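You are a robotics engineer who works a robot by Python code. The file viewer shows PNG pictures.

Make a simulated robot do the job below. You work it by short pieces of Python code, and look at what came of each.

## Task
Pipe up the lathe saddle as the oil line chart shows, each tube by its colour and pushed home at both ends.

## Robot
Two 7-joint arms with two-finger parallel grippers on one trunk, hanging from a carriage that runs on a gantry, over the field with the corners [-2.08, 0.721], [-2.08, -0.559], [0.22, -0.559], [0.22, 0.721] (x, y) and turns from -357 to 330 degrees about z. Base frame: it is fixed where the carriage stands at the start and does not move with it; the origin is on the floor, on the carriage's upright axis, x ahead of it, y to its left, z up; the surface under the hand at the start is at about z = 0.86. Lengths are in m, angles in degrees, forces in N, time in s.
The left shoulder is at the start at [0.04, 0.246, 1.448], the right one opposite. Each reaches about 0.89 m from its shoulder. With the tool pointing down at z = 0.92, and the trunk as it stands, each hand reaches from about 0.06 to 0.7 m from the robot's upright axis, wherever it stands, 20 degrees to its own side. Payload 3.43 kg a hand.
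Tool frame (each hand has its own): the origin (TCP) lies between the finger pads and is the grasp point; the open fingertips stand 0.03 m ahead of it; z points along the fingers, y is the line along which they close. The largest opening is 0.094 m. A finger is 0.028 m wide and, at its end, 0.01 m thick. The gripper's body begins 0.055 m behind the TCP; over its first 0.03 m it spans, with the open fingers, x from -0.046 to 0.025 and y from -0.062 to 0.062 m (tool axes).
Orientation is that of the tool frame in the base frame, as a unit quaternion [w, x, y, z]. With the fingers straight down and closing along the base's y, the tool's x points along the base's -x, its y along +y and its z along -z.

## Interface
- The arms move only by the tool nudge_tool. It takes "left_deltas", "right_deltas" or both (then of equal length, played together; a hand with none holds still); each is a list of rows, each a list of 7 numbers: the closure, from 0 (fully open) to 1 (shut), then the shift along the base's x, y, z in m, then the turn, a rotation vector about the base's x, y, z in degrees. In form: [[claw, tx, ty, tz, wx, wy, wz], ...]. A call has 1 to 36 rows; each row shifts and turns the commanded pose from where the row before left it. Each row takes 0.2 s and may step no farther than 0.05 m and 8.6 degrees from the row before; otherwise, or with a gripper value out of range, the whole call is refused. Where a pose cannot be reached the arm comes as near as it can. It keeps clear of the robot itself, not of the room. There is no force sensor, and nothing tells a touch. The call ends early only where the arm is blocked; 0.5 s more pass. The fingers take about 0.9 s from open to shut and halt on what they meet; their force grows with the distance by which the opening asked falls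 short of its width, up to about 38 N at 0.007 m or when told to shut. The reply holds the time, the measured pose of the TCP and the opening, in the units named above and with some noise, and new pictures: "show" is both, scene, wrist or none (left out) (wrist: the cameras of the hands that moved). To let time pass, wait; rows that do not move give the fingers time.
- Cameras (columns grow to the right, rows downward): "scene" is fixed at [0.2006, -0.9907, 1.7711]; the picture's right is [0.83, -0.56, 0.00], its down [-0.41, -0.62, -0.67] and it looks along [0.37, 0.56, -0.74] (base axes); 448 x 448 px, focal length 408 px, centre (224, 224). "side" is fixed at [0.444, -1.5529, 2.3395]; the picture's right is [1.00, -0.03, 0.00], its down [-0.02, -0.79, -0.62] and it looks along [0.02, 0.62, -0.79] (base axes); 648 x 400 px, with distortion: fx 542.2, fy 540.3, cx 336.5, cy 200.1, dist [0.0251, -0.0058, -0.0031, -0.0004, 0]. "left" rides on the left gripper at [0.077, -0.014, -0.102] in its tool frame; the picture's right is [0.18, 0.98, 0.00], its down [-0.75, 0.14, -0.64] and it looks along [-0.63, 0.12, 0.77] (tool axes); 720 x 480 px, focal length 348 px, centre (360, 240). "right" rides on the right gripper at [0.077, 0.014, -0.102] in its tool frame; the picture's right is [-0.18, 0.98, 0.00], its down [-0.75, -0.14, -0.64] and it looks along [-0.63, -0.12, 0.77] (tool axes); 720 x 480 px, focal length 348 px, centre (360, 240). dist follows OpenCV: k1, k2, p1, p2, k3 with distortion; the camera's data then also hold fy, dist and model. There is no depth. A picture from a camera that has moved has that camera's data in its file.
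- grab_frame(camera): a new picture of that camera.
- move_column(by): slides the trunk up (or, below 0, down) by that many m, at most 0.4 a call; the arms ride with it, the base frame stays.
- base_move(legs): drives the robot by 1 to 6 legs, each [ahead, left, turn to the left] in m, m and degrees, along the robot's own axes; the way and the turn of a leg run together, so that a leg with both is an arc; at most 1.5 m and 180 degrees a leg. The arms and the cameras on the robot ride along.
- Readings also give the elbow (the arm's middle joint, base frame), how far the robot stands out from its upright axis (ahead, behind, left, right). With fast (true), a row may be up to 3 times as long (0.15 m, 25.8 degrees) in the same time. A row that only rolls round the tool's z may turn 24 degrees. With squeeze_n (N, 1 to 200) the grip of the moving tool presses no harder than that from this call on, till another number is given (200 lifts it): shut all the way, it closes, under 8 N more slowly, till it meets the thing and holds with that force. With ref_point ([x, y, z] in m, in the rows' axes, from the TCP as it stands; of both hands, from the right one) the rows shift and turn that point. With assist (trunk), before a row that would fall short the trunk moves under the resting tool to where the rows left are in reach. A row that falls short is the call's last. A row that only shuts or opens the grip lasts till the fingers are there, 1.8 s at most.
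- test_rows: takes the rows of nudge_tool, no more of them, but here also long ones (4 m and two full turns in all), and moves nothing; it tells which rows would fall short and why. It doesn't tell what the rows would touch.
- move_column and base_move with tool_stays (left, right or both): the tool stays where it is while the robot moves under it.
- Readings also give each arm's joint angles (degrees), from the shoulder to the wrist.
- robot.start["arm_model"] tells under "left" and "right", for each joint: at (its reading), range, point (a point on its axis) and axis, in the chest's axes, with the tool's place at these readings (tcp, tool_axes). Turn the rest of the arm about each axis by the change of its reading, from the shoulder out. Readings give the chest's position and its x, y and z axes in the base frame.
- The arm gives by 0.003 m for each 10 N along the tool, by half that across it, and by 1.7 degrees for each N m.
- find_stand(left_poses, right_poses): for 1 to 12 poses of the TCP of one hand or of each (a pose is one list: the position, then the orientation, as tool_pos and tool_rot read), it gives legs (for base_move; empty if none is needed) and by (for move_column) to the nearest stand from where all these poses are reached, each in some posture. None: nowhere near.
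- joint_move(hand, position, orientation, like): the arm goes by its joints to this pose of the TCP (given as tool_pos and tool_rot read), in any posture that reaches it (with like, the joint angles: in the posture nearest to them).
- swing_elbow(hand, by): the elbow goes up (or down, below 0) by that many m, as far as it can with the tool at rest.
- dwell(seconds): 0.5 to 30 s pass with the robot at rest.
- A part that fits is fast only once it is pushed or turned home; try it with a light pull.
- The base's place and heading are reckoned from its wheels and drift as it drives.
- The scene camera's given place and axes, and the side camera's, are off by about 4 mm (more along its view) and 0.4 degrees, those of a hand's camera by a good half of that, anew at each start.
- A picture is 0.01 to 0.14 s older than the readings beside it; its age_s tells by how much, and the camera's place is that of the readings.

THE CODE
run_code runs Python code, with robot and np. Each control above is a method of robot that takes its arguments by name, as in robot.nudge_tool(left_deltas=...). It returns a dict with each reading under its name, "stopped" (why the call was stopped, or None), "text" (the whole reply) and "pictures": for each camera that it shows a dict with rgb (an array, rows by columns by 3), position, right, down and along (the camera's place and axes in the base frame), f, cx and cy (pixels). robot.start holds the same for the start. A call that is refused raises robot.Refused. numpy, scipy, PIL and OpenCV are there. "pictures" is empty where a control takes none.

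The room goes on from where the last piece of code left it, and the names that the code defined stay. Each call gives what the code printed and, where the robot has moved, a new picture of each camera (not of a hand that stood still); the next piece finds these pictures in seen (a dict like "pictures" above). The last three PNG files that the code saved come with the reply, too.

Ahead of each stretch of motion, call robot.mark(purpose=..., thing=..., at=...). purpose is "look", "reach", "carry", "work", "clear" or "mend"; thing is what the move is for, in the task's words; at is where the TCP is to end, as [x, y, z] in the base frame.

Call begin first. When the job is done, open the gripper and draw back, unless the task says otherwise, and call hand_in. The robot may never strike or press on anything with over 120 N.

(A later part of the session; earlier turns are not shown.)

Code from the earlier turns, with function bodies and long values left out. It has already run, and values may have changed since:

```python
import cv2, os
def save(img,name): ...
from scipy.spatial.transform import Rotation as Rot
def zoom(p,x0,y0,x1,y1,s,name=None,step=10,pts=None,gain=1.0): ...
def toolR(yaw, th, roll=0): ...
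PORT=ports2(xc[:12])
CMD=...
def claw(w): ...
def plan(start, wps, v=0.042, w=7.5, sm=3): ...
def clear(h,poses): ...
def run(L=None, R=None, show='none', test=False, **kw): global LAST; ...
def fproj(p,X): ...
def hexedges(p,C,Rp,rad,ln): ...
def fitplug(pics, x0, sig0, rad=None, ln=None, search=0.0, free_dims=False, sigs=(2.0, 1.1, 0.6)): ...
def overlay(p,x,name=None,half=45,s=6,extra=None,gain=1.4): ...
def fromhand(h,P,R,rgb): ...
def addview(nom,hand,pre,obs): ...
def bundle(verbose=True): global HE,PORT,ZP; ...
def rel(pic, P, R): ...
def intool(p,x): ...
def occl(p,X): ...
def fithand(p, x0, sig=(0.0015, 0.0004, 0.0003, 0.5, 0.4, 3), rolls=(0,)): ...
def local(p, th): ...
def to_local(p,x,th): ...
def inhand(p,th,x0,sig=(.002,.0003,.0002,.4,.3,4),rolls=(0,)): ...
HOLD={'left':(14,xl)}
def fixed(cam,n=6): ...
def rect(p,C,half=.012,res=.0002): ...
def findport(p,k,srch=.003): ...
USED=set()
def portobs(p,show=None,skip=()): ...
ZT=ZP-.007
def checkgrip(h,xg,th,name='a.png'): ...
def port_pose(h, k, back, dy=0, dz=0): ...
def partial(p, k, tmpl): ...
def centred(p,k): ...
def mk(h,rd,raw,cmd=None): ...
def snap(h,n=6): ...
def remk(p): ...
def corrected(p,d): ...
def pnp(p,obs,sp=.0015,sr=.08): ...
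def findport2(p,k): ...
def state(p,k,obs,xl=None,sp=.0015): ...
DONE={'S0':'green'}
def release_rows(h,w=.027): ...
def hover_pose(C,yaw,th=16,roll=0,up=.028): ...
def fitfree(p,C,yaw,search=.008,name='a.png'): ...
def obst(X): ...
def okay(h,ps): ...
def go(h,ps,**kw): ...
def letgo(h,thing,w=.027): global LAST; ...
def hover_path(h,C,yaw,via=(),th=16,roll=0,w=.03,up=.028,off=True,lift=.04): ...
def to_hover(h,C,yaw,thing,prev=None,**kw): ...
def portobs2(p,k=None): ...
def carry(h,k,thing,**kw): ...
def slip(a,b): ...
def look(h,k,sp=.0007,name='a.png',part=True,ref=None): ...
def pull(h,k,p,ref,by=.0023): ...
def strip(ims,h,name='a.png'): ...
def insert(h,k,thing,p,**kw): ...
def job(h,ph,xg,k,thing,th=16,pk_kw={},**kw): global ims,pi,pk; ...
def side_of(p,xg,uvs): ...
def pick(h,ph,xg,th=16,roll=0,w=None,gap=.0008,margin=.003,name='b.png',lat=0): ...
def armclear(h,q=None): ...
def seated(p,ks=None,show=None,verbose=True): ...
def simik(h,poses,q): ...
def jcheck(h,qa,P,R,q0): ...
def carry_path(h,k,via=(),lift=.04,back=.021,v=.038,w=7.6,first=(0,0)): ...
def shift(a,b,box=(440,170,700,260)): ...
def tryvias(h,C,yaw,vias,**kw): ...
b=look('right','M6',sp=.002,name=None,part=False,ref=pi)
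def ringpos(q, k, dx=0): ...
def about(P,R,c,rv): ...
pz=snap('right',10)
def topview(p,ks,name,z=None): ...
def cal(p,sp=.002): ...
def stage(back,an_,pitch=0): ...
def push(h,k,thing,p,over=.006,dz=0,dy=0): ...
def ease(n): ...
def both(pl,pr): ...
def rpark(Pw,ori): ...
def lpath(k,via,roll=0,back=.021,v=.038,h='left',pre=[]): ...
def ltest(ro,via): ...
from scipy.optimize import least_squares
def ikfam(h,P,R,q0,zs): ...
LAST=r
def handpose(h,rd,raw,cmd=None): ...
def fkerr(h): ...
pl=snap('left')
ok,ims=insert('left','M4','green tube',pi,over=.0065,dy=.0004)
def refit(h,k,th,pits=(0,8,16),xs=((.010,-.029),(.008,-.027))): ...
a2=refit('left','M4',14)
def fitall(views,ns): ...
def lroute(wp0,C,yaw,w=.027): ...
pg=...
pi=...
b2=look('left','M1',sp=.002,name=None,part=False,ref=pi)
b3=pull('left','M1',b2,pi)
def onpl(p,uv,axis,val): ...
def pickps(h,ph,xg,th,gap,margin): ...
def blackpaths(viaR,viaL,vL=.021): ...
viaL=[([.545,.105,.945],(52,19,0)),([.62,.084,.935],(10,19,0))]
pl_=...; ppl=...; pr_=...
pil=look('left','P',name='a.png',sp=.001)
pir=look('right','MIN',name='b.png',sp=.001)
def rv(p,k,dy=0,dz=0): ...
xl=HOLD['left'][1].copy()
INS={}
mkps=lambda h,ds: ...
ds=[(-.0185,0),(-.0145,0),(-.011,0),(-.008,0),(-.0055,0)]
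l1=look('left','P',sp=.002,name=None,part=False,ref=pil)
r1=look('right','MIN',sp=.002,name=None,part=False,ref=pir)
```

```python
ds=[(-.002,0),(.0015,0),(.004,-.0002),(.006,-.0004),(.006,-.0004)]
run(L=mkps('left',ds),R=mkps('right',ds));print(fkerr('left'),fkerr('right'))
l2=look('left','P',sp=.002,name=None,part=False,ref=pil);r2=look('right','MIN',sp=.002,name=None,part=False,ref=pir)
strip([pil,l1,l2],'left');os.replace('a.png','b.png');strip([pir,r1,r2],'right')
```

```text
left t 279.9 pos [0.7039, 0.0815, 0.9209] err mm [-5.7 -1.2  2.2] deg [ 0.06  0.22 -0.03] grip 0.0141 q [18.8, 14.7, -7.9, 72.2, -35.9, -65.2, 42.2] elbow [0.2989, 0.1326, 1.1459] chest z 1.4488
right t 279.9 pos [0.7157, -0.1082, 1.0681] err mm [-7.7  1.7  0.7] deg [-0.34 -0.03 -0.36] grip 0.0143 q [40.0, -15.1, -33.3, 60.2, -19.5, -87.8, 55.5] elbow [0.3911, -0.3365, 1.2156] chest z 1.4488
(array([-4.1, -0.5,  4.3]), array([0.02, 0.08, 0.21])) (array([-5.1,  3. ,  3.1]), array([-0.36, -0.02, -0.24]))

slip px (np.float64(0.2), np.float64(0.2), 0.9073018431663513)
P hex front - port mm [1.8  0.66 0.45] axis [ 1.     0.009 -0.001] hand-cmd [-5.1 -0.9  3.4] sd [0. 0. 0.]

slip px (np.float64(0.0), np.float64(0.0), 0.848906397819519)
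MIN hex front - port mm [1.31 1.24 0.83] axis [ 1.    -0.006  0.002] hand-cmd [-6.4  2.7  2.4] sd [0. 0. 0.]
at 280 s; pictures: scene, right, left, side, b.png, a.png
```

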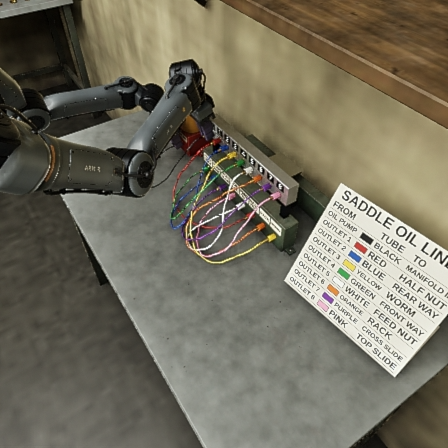

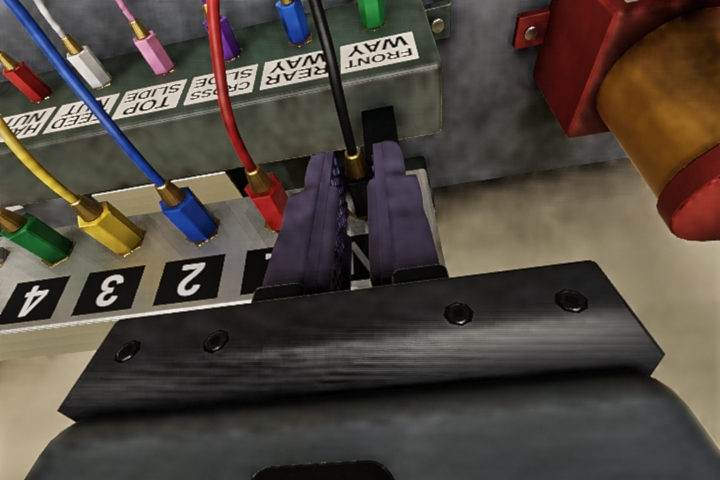

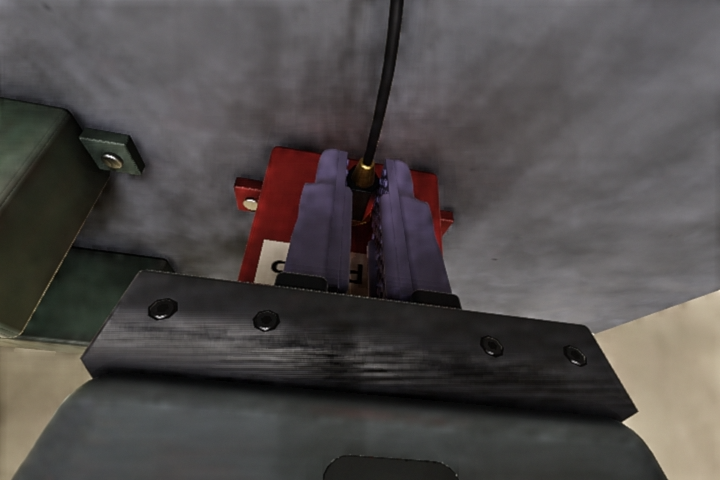

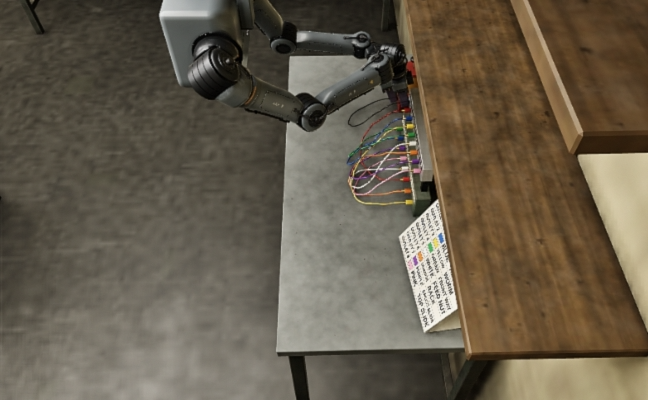

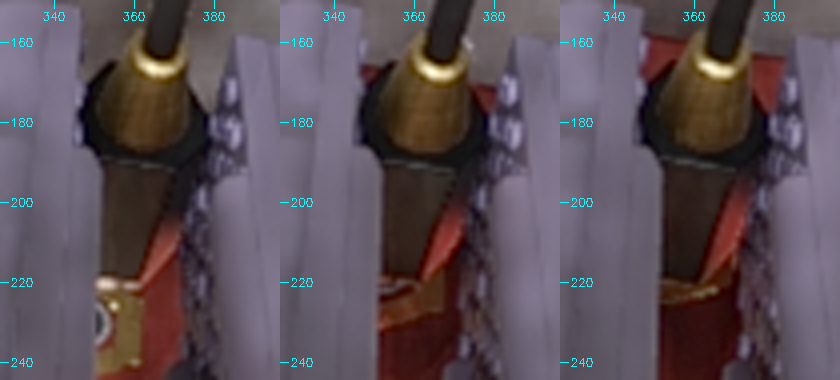

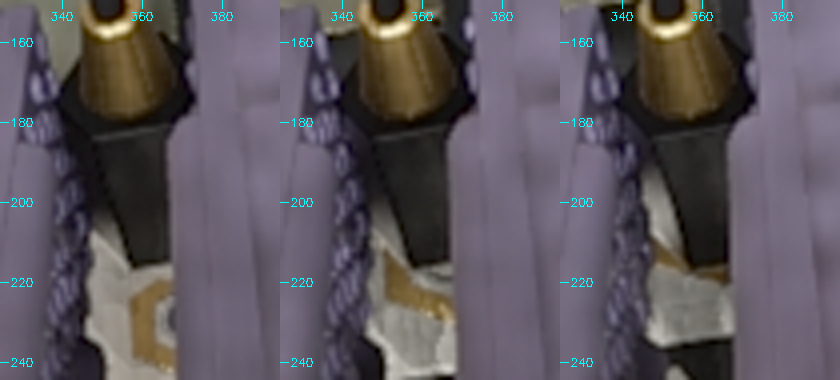

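```python
run(L=mkps('left',[(.0085,-.0006),(.0085,-.0006)]),R=mkps('right',[(.0015,-.0002),(-.0028,0)]));print(fkerr('left'),fkerr('right'))
l3=look('left','P',sp=.002,name=None,part=False,ref=pil);r3=look('right','MIN',sp=.002,name=None,part=False,ref=pir)
strip([l1,l2,l3],'left');os.replace('a.png','b.png');strip([r1,r2,r3],'right')
```

```text
left t 280.7 pos [0.7049, 0.081, 0.92] err mm [-7.2 -1.7  1.5] deg [ 0.08  0.56 -0.15] grip 0.0141 q [19.1, 14.5, -7.7, 71.7, -36.4, -65.5, 42.1] elbow [0.2998, 0.1338, 1.1476] chest z 1.4471
right t 280.7 pos [0.7151, -0.1085, 1.0688] err mm [0.5 1.4 1. ] deg [ 0.12 -0.84 -0.29] grip 0.0143 q [38.9, -14.3, -33.9, 62.2, -19.4, -87.6, 55.8] elbow [0.3875, -0.3432, 1.2128] chest z 1.4471
(array([-6.8, -1. ,  2. ]), array([ 0.02,  0.57, -0.04])) (array([0.9, 1.4, 0. ]), array([ 0.05, -0.8 , -0.26]))

slip px (np.float64(0.2), np.float64(0.2), 0.9116455316543579)
P hex front - port mm [ 2.17  0.27 -0.93] axis [ 1.     0.005 -0.009] hand-cmd [-7.  -1.1  2.4] sd [0. 0. 0.]

slip px (np.float64(0.0), np.float64(0.2), 0.8687592148780823)
MIN hex front - port mm [ 0.05  0.29 -0.51] axis [ 1.    -0.005  0.016] hand-cmd [0.7 1.5 0.3] sd [0. 0. 0.]
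at 281 s; pictures: scene, side, b.png, a.png
```

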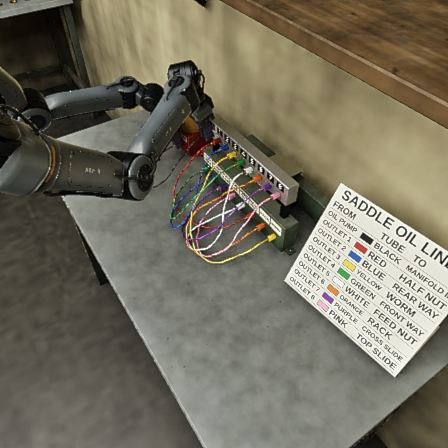

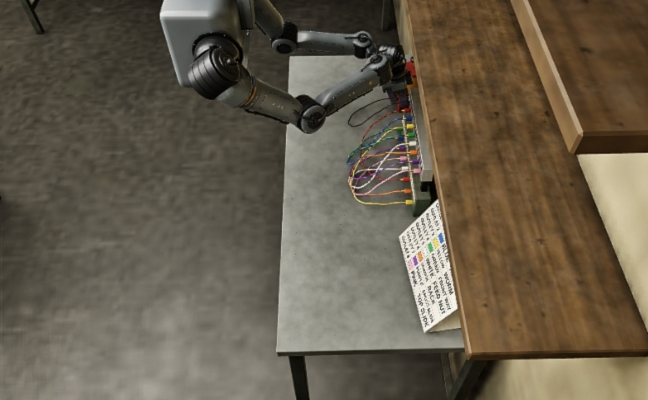

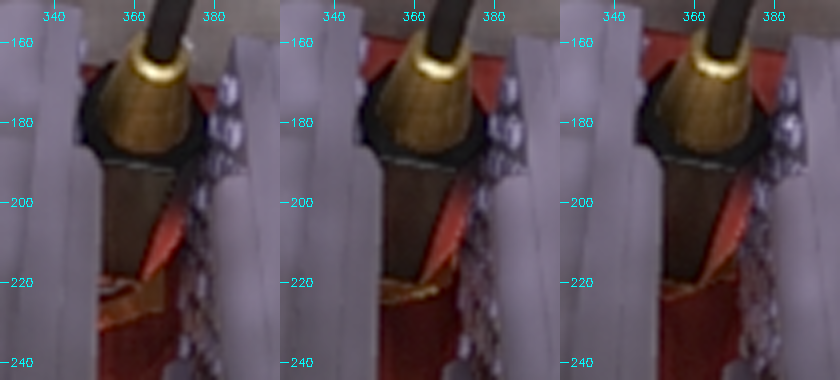

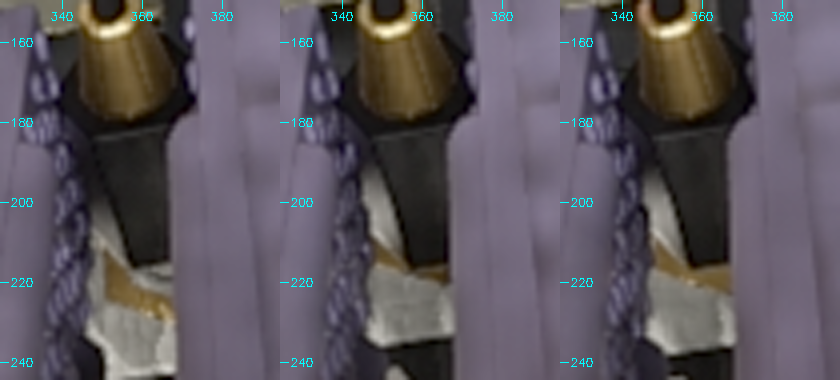

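```python
def relpose(pa,pb,feats,Xq,half=11):
    # feats: (uv, axis, value) in picture a ; returns displacement of the hand-fixed point Xq (world, at a)
    A=pa['rgb'].astype(np.float32);B=pb['rgb'].astype(np.float32)
    g=lambda I:np.clip(255*(I.mean(2)/255)**.7,0,255).astype(np.uint8)
    uv=np.float32([f[0] for f in feats]);X=np.array([onpl(pa,f[0],f[1],f[2]) for f in feats])
    def nrm(I):
        G=g(I).astype(np.float32);m=cv2.GaussianBlur(G,(0,0),12);return np.clip(128+(G-m)*1.2,0,255).astype(np.uint8)
    u2,st,er=cv2.calcOpticalFlowPyrLK(nrm(A),nrm(B),uv[:,None],None,winSize=(2*half+1,)*2,maxLevel=2,criteria=(3,60,.001));u2=u2[:,0]
    def res(d):
        Q=Rot.from_rotvec(d[3:]).as_matrix();Y=(X-Xq-d[:3])@Q+Xq
        return (fproj(pa,Y)-u2).ravel()
    s=least_squares(res,np.zeros(6),x_scale=.001,loss='soft_l1',f_scale=.15);sd=np.sqrt(np.diag(np.linalg.inv(s.jac.T@s.jac)))*np.median(abs(s.fun))*1.5
    print('moved mm',(s.x[:3]*1000).round(2),'+-',(sd[:3]*1000).round(2),'deg',np.degrees(s.x[3:]).round(2),'rms',np.median(abs(s.fun)).round(2));return s.x
def corners(p,box,axis,val,n=14):
    G=p['rgb'].mean(2).astype(np.uint8);m=np.zeros_like(G);cv2.fillPoly(m,[np.int32(box)],255)
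    c=cv2.goodFeaturesToTrack(G,n,.03,9,mask=m);return [(tuple(a[0]),axis,val) for a in c]
F=corners(r2,[(0,285),(225,255),(225,292),(0,335)],0,.7408,20)+corners(r2,[(75,88),(410,35),(412,60),(75,125)],0,.7308,24)+[((438,25),2,ZT+.006),((532,31),2,ZT+.006)]
Xq=PORT['MIN'];relpose(r2,r3,F,Xq);relpose(r2,r1,F,Xq)
y2,y3=ims[1],ims[2] if len(ims)>2 else None,
```

```text
moved mm [-1.54 -0.1  -0.04] +- [0.03 0.03 0.02] deg [ 0.46 -0.87  0.09] rms 0.07
moved mm [-7.16 -0.07 -0.03] +- [0.08 0.07 0.05] deg [ 0.15 -0.19  0.04] rms 0.12
at 281 s; pictures: none, as the robot has not moved
```

```python
run(L=mkps('left',[(.004,-.0002),(.0003,0)]),R=mkps('right',[(-.0012,0),(-.0003,0)]));print(fkerr('left'),fkerr('right'))
l4=look('left','P',sp=.002,name=None,part=False,ref=pil);r4=look('right','MIN',sp=.002,name=None,part=False,ref=pir)
relpose(r2,r4,F,Xq)
FL=corners(l3,[(60,110),(170,110),(170,190),(60,190)],2,ZT+.005,8)+corners(l3,[(228,165),(266,165),(262,220),(228,220)],2,ZT+.005,6)+corners(l3,[(245,232),(285,232),(278,285),(240,280)],0,.7305,6)+corners(l3,[(266,135),(315,135),(315,160),(266,160)],2,ZT,2)+corners(l3,[(425,160),(460,160),(460,240),(440,240)],2,ZT+.003,4)+corners(l3,[(0,300),(60,300),(60,350),(0,350)],2,.96,3)
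print(len(FL));relpose(l3,l4,FL,PORT['P']);relpose(l3,l2,FL,PORT['P'])
strip([l2,l3,l4],'left');os.replace('a.png','b.png');strip([r2,r3,r4],'right')
```

```text
left t 281.4 pos [0.7044, 0.0809, 0.9197] err mm [ 0.5 -1.8  0.6] deg [ 0.04 -0.14  0.08] grip 0.0141 q [18.3, 14.9, -8.0, 72.7, -35.6, -64.7, 42.2] elbow [0.2974, 0.1355, 1.1448] chest z 1.4474
right t 281.4 pos [0.7153, -0.1085, 1.0692] err mm [-1.8  1.4  1.4] deg [-0.13 -0.14 -0.21] grip 0.0143 q [39.0, -14.7, -33.4, 61.7, -19.6, -88.0, 55.5] elbow [0.3884, -0.3398, 1.2125] chest z 1.4474
(array([ 0.2, -0.4,  1.6]), array([-0.1 , -0.34,  0.22])) (array([-2.7,  2.1, -0.1]), array([-0.07, -0.14, -0.1 ]))

slip px (np.float64(0.2), np.float64(0.0), 0.9149088263511658)
P hex front - port mm [ 1.63  0.78 -0.81] axis [1.    0.009 0.006] hand-cmd [ 0.4 -0.7  1.5] sd [0. 0. 0.]

slip px (np.float64(0.0), np.float64(0.0), 0.8794968724250793)
MIN hex front - port mm [-0.72  0.8  -0.53] axis [ 1.    -0.003  0.004] hand-cmd [-2.2  2.   0.5] sd [0. 0. 0.]
moved mm [-1.64 -0.07  0.03] +- [0.02 0.02 0.01] deg [ 0.25 -0.3   0.17] rms 0.05
27
moved mm [-0.35  0.01  0.14] +- [0.18 0.06 0.1 ] deg [-0.14 -0.86  0.19] rms 0.2
moved mm [-1.14 -0.01  0.08] +- [0.07 0.04 0.05] deg [-0.05 -0.2   0.11] rms 0.11
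at 281 s; pictures: scene, side, b.png, a.png
```

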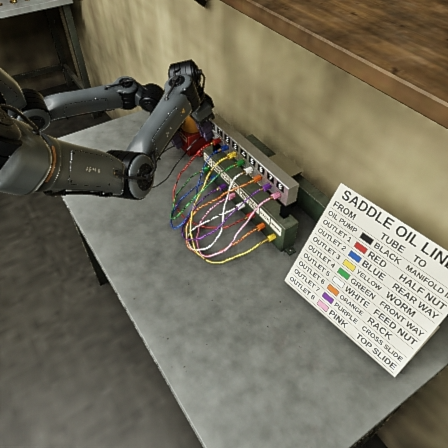

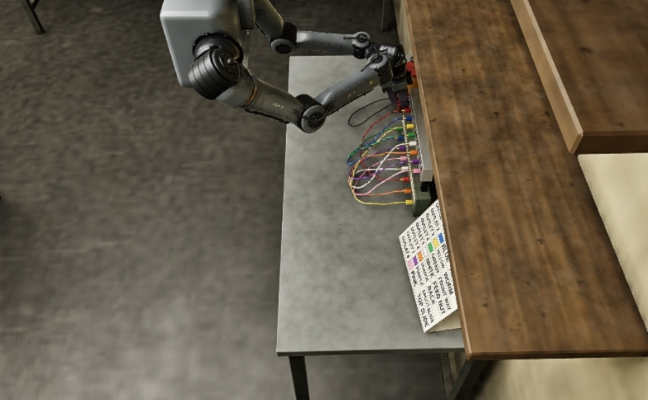

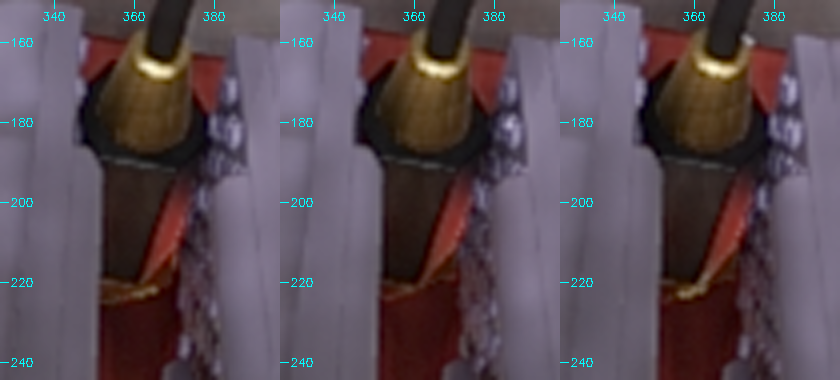

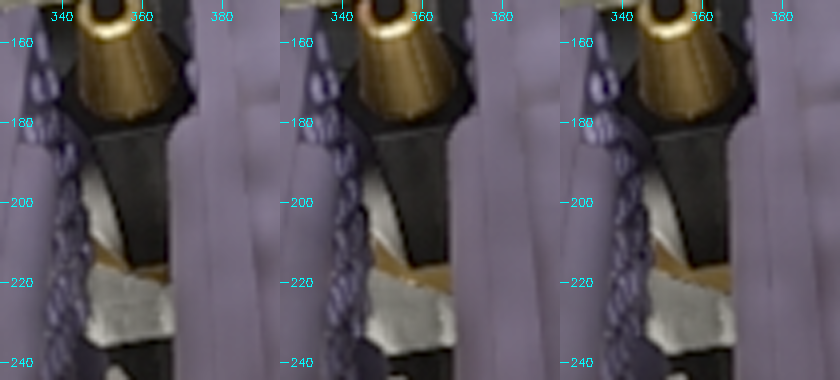

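```python
robot.mark(purpose='work',thing='black tube',at=[float(a) for a in r2['P']])
run(L=mkps('left',[(.005,-.0002),(.009,-.0005),(.0102,-.0006),(.0102,-.0006)]),R=mkps('right',[(.003,-.0002),(.0068,-.0004),(.008,-.0006),(.008,-.0006)]));print(fkerr('left'),fkerr('right'))
l5=look('left','P',sp=.002,name=None,part=False,ref=pil);r5=look('right','MIN',sp=.002,name=None,part=False,ref=pir)
relpose(r2,r5,F,Xq);relpose(l3,l5,FL,PORT['P'])
strip([l3,l4,l5],'left');os.replace('a.png','b.png');strip([r2,r4,r5],'right')
```

```text
left t 282.3 pos [0.7047, 0.0808, 0.9198] err mm [-9.1 -1.9  1.3] deg [ 0.17  0.22 -0.02] grip 0.0141 q [19.4, 14.6, -8.2, 71.5, -35.6, -65.2, 41.9] elbow [0.3019, 0.1335, 1.1491] chest z 1.4481
right t 282.3 pos [0.716, -0.1087, 1.0683] err mm [-9.4  1.2  1.1] deg [-0.34  0.1  -0.36] grip 0.0143 q [40.3, -15.2, -33.0, 59.8, -19.3, -87.7, 55.2] elbow [0.3913, -0.3363, 1.2175] chest z 1.4481
(array([-5.3, -1.3,  4.1]), array([0.16, 0.14, 0.11])) (array([-4.8,  2.3,  3.7]), array([-0.27,  0.02, -0.35]))

slip px (np.float64(0.4), np.float64(0.0), 0.9141249656677246)
P hex front - port mm [ 3.65 -0.04  0.03] axis [ 1.     0.008 -0.002] hand-cmd [-7.3 -1.6  3.1] sd [0. 0. 0.]

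slip px (np.float64(0.0), np.float64(0.0), 0.8498426675796509)
MIN hex front - port mm [2.65 0.66 0.86] axis [ 1.    -0.005 -0.001] hand-cmd [-7.   2.1  2.7] sd [0. 0. 0.]
moved mm [ 0.01 -0.01 -0.02] +- [0.02 0.01 0.01] deg [-0.03  0.15  0.05] rms 0.04
moved mm [ 0.26 -0.02 -0.26] +- [0.1  0.03 0.05] deg [ 0.04 -0.21  0.11] rms 0.1
at 282 s; pictures: scene, side, b.png, a.png
```

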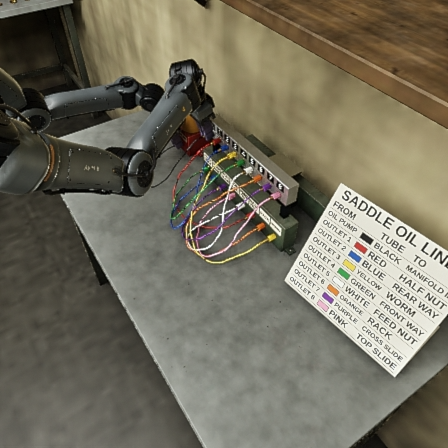

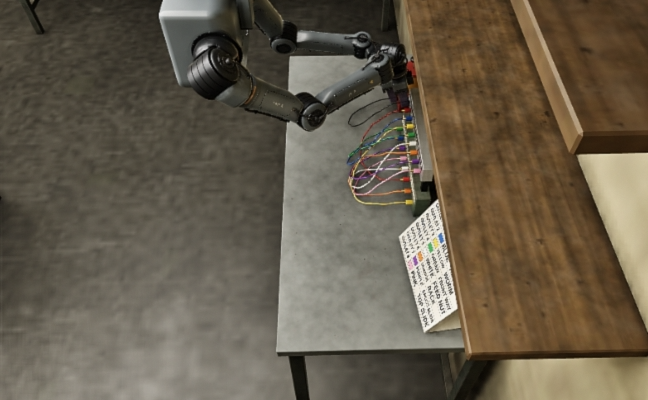

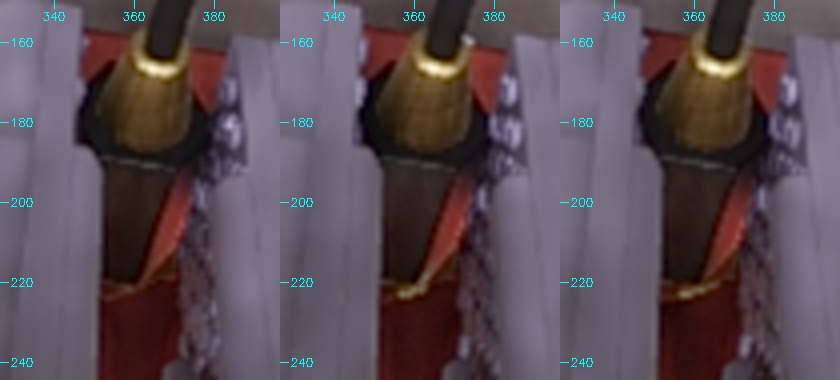

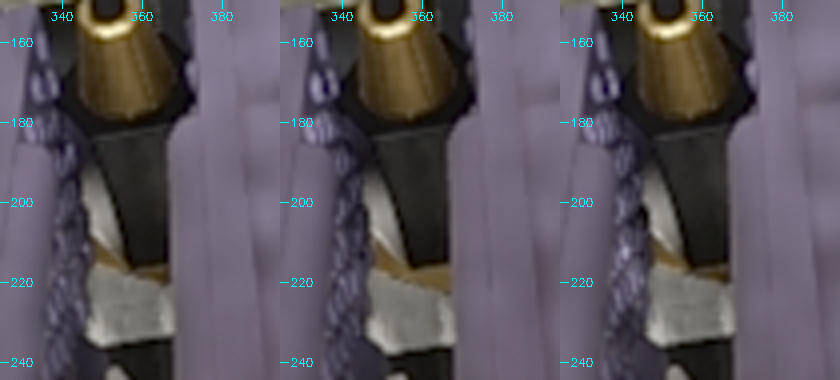

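```python
run(L=mkps('left',[(.005,-.0003),(.001,0)]),R=mkps('right',[(.003,-.0002),(0.,0)]));print(fkerr('left'),fkerr('right'))
l6=look('left','P',sp=.002,name=None,part=False,ref=pil);r6=look('right','MIN',sp=.002,name=None,part=False,ref=pir)
relpose(r2,r6,F,Xq);relpose(l5,l6,FL,PORT['P'])
strip([l3,l5,l6],'left');os.replace('a.png','b.png');strip([r4,r5,r6],'right')
```

```text
left t 283.1 pos [0.7044, 0.0809, 0.9196] err mm [-0.2 -1.8  0.5] deg [-0.05 -0.14 -0.05] grip 0.0141 q [18.3, 14.8, -8.0, 72.7, -35.6, -65.0, 42.1] elbow [0.2959, 0.1353, 1.1464] chest z 1.4474
right t 283.1 pos [0.7158, -0.1088, 1.0681] err mm [-1.6  1.1  0.3] deg [-0.22 -0.26 -0.34] grip 0.0143 q [39.2, -14.8, -33.6, 61.4, -19.3, -87.9, 55.5] elbow [0.3877, -0.3382, 1.2134] chest z 1.4474
(array([-1.2, -0.9,  1.3]), array([ 0.03, -0.11,  0.16])) (array([-2.4,  3.1,  0.2]), array([-0.12, -0.22, -0.2 ]))

slip px (np.float64(0.2), np.float64(0.0), 0.9049844741821289)
P hex front - port mm [ 1.06 -0.01 -1.06] axis [1.    0.008 0.003] hand-cmd [-0.8 -1.4  1.3] sd [0. 0. 0.]

slip px (np.float64(0.0), np.float64(0.2), 0.8661600947380066)
MIN hex front - port mm [-0.09  0.93 -0.87] axis [ 1.    -0.005  0.006] hand-cmd [-2.   2.2  0.1] sd [0. 0. 0.]
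moved mm [-0.01 -0.09  0.01] +- [0.01 0.01 0.01] deg [ 0.19 -0.3   0.06] rms 0.03
moved mm [-0.2   0.02  0.06] +- [0.07 0.03 0.04] deg [-0.13 -0.4   0.02] rms 0.11
at 283 s; pictures: scene, side, b.png, a.png
```

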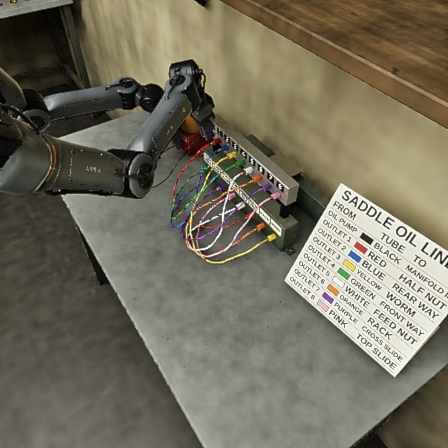

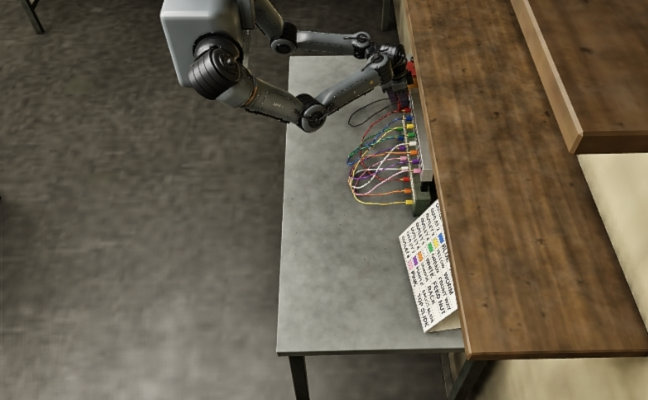

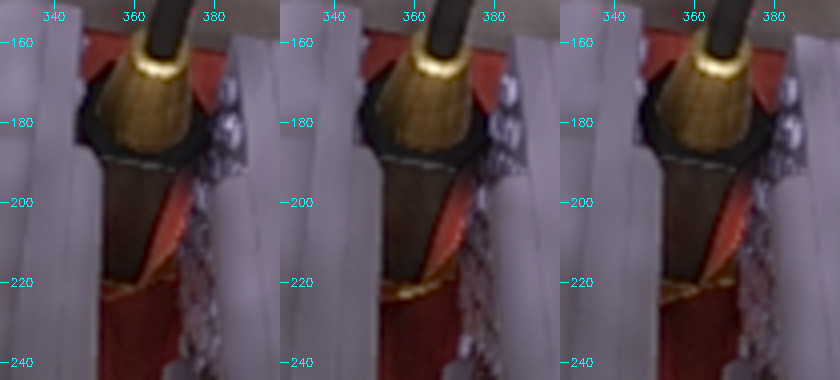

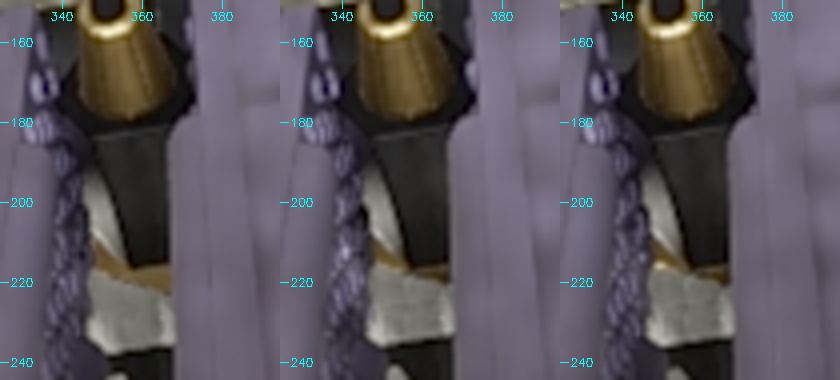

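```python
USED|={'P','MIN'};DONE['P']=DONE['MIN']='black tube'
allp={}
for n,v in list(globals().items()):
    vs=[(n,v)] if isinstance(v,dict) else [(n+'[%d]'%i,w) for i,w in enumerate(v)] if isinstance(v,list) and len(v)<10 else []
    for m,w in vs:
        if isinstance(w,dict) and 'rd' in w and 'rgb' in w and 'hand' in w and id(w) not in allp: allp[id(w)]=(m,w)
L_=sorted(allp.values(),key=lambda t:t[1]['rd']['t'])
for m,w in L_:
    if w['rd']['t']>150: print(m,w['hand'],w['rd']['t'],w['P'].round(3),list(w.get('obs',{})))
```

```text
pm right 193.7 [ 0.71  -0.346  1.066] []
b right 197.0 [ 0.712 -0.348  1.066] ['M3', 'M4']
pz right 201.5 [ 0.695 -0.348  1.066] ['M3', 'M4']
pz2 right 209.8 [ 0.699 -0.348  1.066] ['M3', 'M4']
a7 right 211.1 [ 0.714 -0.349  1.067] ['M3', 'M4']
a8 right 214.0 [ 0.714 -0.361  1.064] ['M1', 'M3', 'M4']
po right 216.2 [ 0.683 -0.36   1.062] ['MIN', 'M1', 'M3', 'M4']
pa right 217.8 [ 0.715 -0.36   1.064] ['M1', 'M3', 'M4']
q20 right 218.8 [ 0.717 -0.36   1.063] []
pb right 219.8 [ 0.714 -0.36   1.062] ['M1', 'M3', 'M4']
po_open right 220.6 [ 0.715 -0.361  1.062] []
pl left 242.0 [ 0.564 -0.125  1.112] []
ims[0] left 245.0 [ 0.703 -0.266  1.069] ['MIN', 'M1', 'M4']
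views[0] left 245.0 [ 0.703 -0.266  1.069] ['MIN', 'M1', 'M4']
a left 246.1 [ 0.716 -0.268  1.069] ['MIN', 'M1']
views[1] left 246.1 [ 0.716 -0.268  1.069] ['MIN', 'M1']
a2 left 247.2 [ 0.715 -0.268  1.069] ['MIN', 'M1']
views[2] left 247.2 [ 0.715 -0.268  1.069] ['MIN', 'M1']
a3 left 249.0 [ 0.718 -0.268  1.074] ['MIN', 'M1']
views[3] left 249.0 [ 0.718 -0.268  1.074] ['MIN', 'M1']
a4 left 249.9 [ 0.724 -0.267  1.074] ['MIN', 'M1']
a5 left 250.4 [ 0.725 -0.268  1.075] ['MIN', 'M1']
a6 left 251.5 [ 0.723 -0.268  1.074] ['MIN', 'M1']
pg left 252.3 [ 0.721 -0.266  1.074] ['MIN', 'M1']
pk left 258.3 [0.599 0.119 0.894] []
Traceback (most recent call last):
  File "code159", line 9, in <module>
    if w['rd']['t']>150: print(m,w['hand'],w['rd']['t'],w['P'].round(3),list(w.get('obs',{})))
                                                        ~^^^^^
KeyError: 'P'
at 283 s; pictures: none, as the robot has not moved
```

```python
def rimtile(p,k,lab='',res=.00007):
    C=PORT[k];gy=np.arange(.0115,-.0115,-res);gz=np.arange(.014,-.002,-res);Y,Z=np.meshgrid(gy,gz)
    W=np.c_[np.full(Y.size,C[0]),C[1]+Y.ravel(),C[2]+Z.ravel()];uv=fproj(p,W).reshape(*Y.shape,2).astype(np.float32)
    t=(255*(cv2.remap(p['rgb'].astype(np.float32),uv[...,0],uv[...,1],cv2.INTER_CUBIC).clip(0,255)/255)**.7).astype(np.uint8).copy()
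    for m in range(0,14,2):
        u=int((.014-m*.001)/res);cv2.line(t,(0,u),(8,u),(0,255,255),1);cv2.putText(t,str(m),(10,u+4),0,.33,(0,255,255))
    d=p['position']-C;cv2.putText(t,'%s %s tz%.2f ty%.2f'%(k,lab,d[2]/-d[0],d[1]/-d[0]),(40,14),0,.45,(0,255,255));return t
rows=[[rimtile(r6,'MIN','home'),rimtile(r4,'MIN','-1.6'),rimtile(b3,'M1','b3'),rimtile(r6,'M2','r6')],
      [rimtile(b3,'M2','b3'),rimtile(b3,'M3','b3'),rimtile(b3,'M4','b3'),rimtile(pg,'M4','pg')],
      [rimtile(ims[0],'M5',''),rimtile(ims[0],'M6',''),rimtile(ims[0],'M7',''),rimtile(ims[0],'M2','')],
      [rimtile(a2,'M5','a2'),rimtile(a2,'M6','a2'),rimtile(a2,'M7','a2'),rimtile(a2,'M3','a2')],
      [rimtile(pz,'M5','pz'),rimtile(pz,'M7','pz'),rimtile(pz,'M8','pz'),rimtile(b,'M8','b')]]
save(np.vstack([np.hstack(r_) for r_ in rows]),'a.png')
```

```text
at 283 s; pictures: a.png
```

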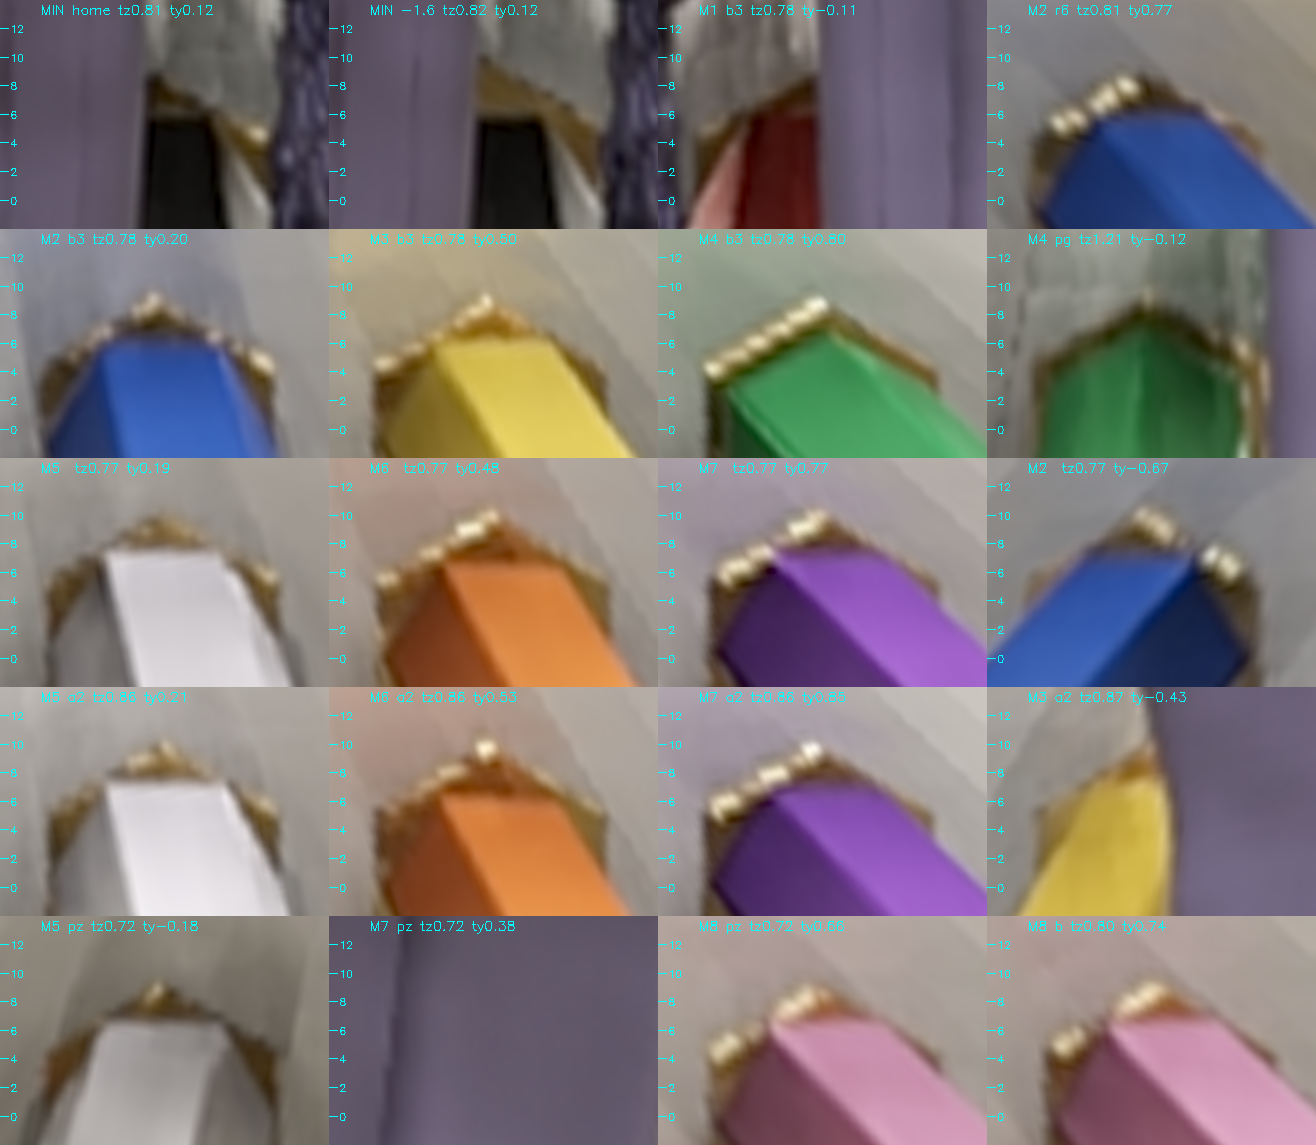

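```python
cands=[(m,w) for m,w in L_ if 'P' in w and w['rd']['t']>190]
def stile(p,k,lab,res=.00014):
    C=PORT[k];gy=np.arange(.0115,-.0115,-res);gx=np.arange(.008,-.028,-res);Y,X=np.meshgrid(gy,gx)
    W=np.c_[C[0]+X.ravel(),C[1]+Y.ravel(),np.full(X.size,C[2]+.007)];uv=fproj(p,W).reshape(*X.shape,2).astype(np.float32)
    t=(255*(cv2.remap(p['rgb'].astype(np.float32),uv[...,0],uv[...,1],cv2.INTER_CUBIC).clip(0,255)/255)**.7).astype(np.uint8).copy()
    for x_ in (0,-.022):
        u=int((.008-x_)/res);cv2.line(t,(0,u),(25,u),(0,255,255),1);cv2.line(t,(140,u),(165,u),(0,255,255),1)
    cv2.putText(t,k+' '+lab,(2,12),0,.42,(0,255,255));return t
def viewsfor(k):
    out=[]
    for m,w in cands:
        C=PORT[k]+[-.011,0,0];u=fproj(w,C+np.array([[-.014,0,0],[.013,0,0]]))
        if (u[:,0]>15).all() and (u[:,0]<705).all() and (u[:,1]>2).all() and (u[:,1]<250).all() and not occl(w,C[None]).any() and not m.startswith('views'):
            out.append((abs(w['position'][1]-C[1])/.25+np.linalg.norm(w['position']-C),m,w))
    return sorted(out,key=lambda t:t[0])
SV={k:viewsfor(k) for k in ['S%d'%i for i in range(8)]}
for k in SV: print(k,[(m,round(s,2)) for s,m,w in SV[k][:8]])
save(np.vstack([np.hstack([stile(SV[k][min(j,len(SV[k])-1)][2],k,SV[k][min(j,len(SV[k])-1)][1]) for k in SV]) for j in (0,2,4,6)]),'a.png')
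```

```text
S0 [('p', np.float64(0.28)), ('b3', np.float64(0.56)), ('b2', np.float64(0.56)), ('b1', np.float64(0.56)), ('pi', np.float64(0.57)), ('pc', np.float64(0.57)), ('pl', np.float64(0.72)), ('a2', np.float64(1.08))]
S1 [('b1', np.float64(0.35)), ('pi', np.float64(0.36)), ('pc', np.float64(0.36)), ('r1', np.float64(0.47)), ('p', np.float64(0.48)), ('pl', np.float64(0.51)), ('a2', np.float64(0.86)), ('ims[0]', np.float64(0.86))]
S2 [('pc', np.float64(0.4)), ('pi', np.float64(0.4)), ('pl', np.float64(0.45)), ('a2', np.float64(0.64)), ('ims[0]', np.float64(0.64)), ('a', np.float64(0.64)), ('pg', np.float64(0.65)), ('a3', np.float64(0.65))]
S3 [('a2', np.float64(0.43)), ('ims[0]', np.float64(0.43)), ('a', np.float64(0.43)), ('pg', np.float64(0.44)), ('a3', np.float64(0.44)), ('a4', np.float64(0.44)), ('a6', np.float64(0.44)), ('a5', np.float64(0.44))]
S4 [('ims[0]', np.float64(0.32)), ('a6', np.float64(0.33)), ('a5', np.float64(0.33)), ('a4', np.float64(0.33)), ('a3', np.float64(0.33)), ('pg', np.float64(0.33)), ('pz2', np.float64(0.43)), ('pz', np.float64(0.44))]
S5 [('pz2', np.float64(0.31)), ('pz', np.float64(0.31)), ('pb', np.float64(0.44)), ('po_open', np.float64(0.44)), ('q20', np.float64(0.45)), ('pa', np.float64(0.45)), ('po', np.float64(0.45)), ('a8', np.float64(0.45))]
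S6 [('a8', np.float64(0.27)), ('pa', np.float64(0.27)), ('q20', np.float64(0.28)), ('po_open', np.float64(0.28)), ('pb', np.float64(0.28)), ('po', np.float64(0.3)), ('b', np.float64(0.51)), ('a7', np.float64(0.51))]
S7 [('a8', np.float64(0.48)), ('pa', np.float64(0.48)), ('q20', np.float64(0.48)), ('po_open', np.float64(0.48)), ('pb', np.float64(0.48)), ('po', np.float64(0.5)), ('b', np.float64(0.72)), ('a7', np.float64(0.73))]
at 283 s; pictures: a.png
```

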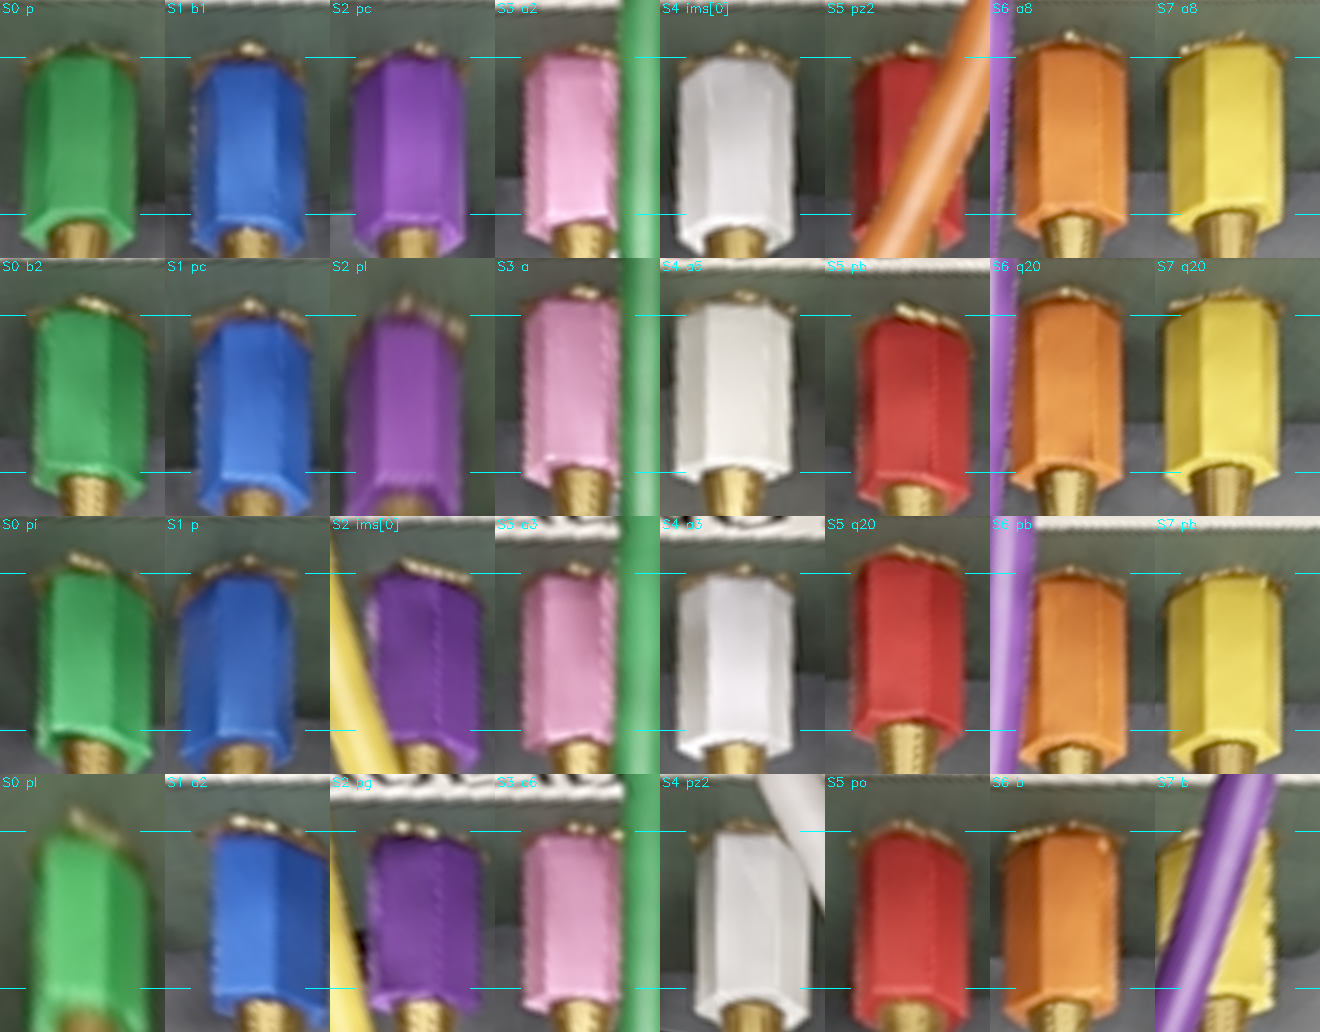

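```python
def outpath(h,wp):
    P,R,_=CMD[h];st=[P,R,claw(.027)]
    wps=[(P-R[:,2]*.04+[-.012,0,0],R,claw(.027),.022)]+[(np.array(a[0],float),toolR(*a[1]),a[2]) for a in wp]
    return plan(st,wps,v=.036,w=7)
oL=outpath('left',[([.62,.115,1.02],(0,19,0),claw(.06)),([.52,.20,1.09],(0,19,0),0.)])
for wp in ([([.635,-.14,1.135],(0,20,0),claw(.06)),([.55,-.23,1.16],(0,26,0),0.)],[([.64,-.13,1.13],(0,24,0),claw(.06)),([.56,-.22,1.15],(0,30,0),0.)]):
    oR=outpath('right',wp);t=both(oL,oR);print(len(oL),len(oR),clear('left',oL),clear('right',oR),t)
    if t.startswith('every'): break
if t.startswith('every'):
    robot.mark(purpose='clear',thing='black tube',at=[float(a) for a in oL[-1][0]])
    run(L=[(CMD['left'][0],CMD['left'][1],claw(.027))],R=[(CMD['right'][0],CMD['right'][1],claw(.027))])
    lo=snap('left');ro=snap('right')
    save(np.hstack([zoom(lo,300,130,420,250,5,None,step=20,gain=1.5),zoom(ro,300,130,420,250,5,None,step=20,gain=1.5)]),'b.png')
    run(L=oL,R=oR);print('out of reach' in LAST['text'])
    sc=fixed('scene',10);zoom(sc,120,80,320,280,5,'a.png',step=20,gain=1.2)
```

```text
11 10 {'table': (0.032, 0), 'pump': (0.0058, 0)} {'manif': (0.0043, 0)} every row is in reach
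left t 283.9 pos [0.7039, 0.0796, 0.9216] err mm [-0.7 -3.1  2.5] deg [-0.07 -0.14  0.06] grip 0.0274 q [18.2, 14.8, -7.9, 73.0, -35.7, -65.2, 42.2] elbow [0.2953, 0.1326, 1.1442] chest z 1.4478
right t 283.9 pos [0.7157, -0.1086, 1.0688] err mm [-1.7  1.3  1. ] deg [-0.11 -0.26 -0.33] grip 0.0276 q [39.3, -14.8, -33.5, 61.4, -19.3, -87.9, 55.4] elbow [0.3862, -0.3384, 1.2132] chest z 1.4478
left t 287.5 pos [0.5198, 0.1984, 1.092] err mm [-0.2 -1.6  2. ] deg [-0.11 -0.   -0.02] grip 0.094 q [2.4, -12.8, 33.7, 126.0, -3.4, -105.2, -32.4] elbow [0.2044, -0.0053, 1.1166] chest z 1.4485
right t 287.5 pos [0.5479, -0.2289, 1.161] err mm [-2.1  1.1  1. ] deg [-0.09 -0.49 -0.61] grip 0.0934 q [10.3, -0.7, -31.9, 122.9, -26.0, -111.7, 55.6] elbow [0.2497, -0.4207, 1.1192] chest z 1.4485
False
at 288 s; pictures: scene, right, left, side, b.png, a.png
```

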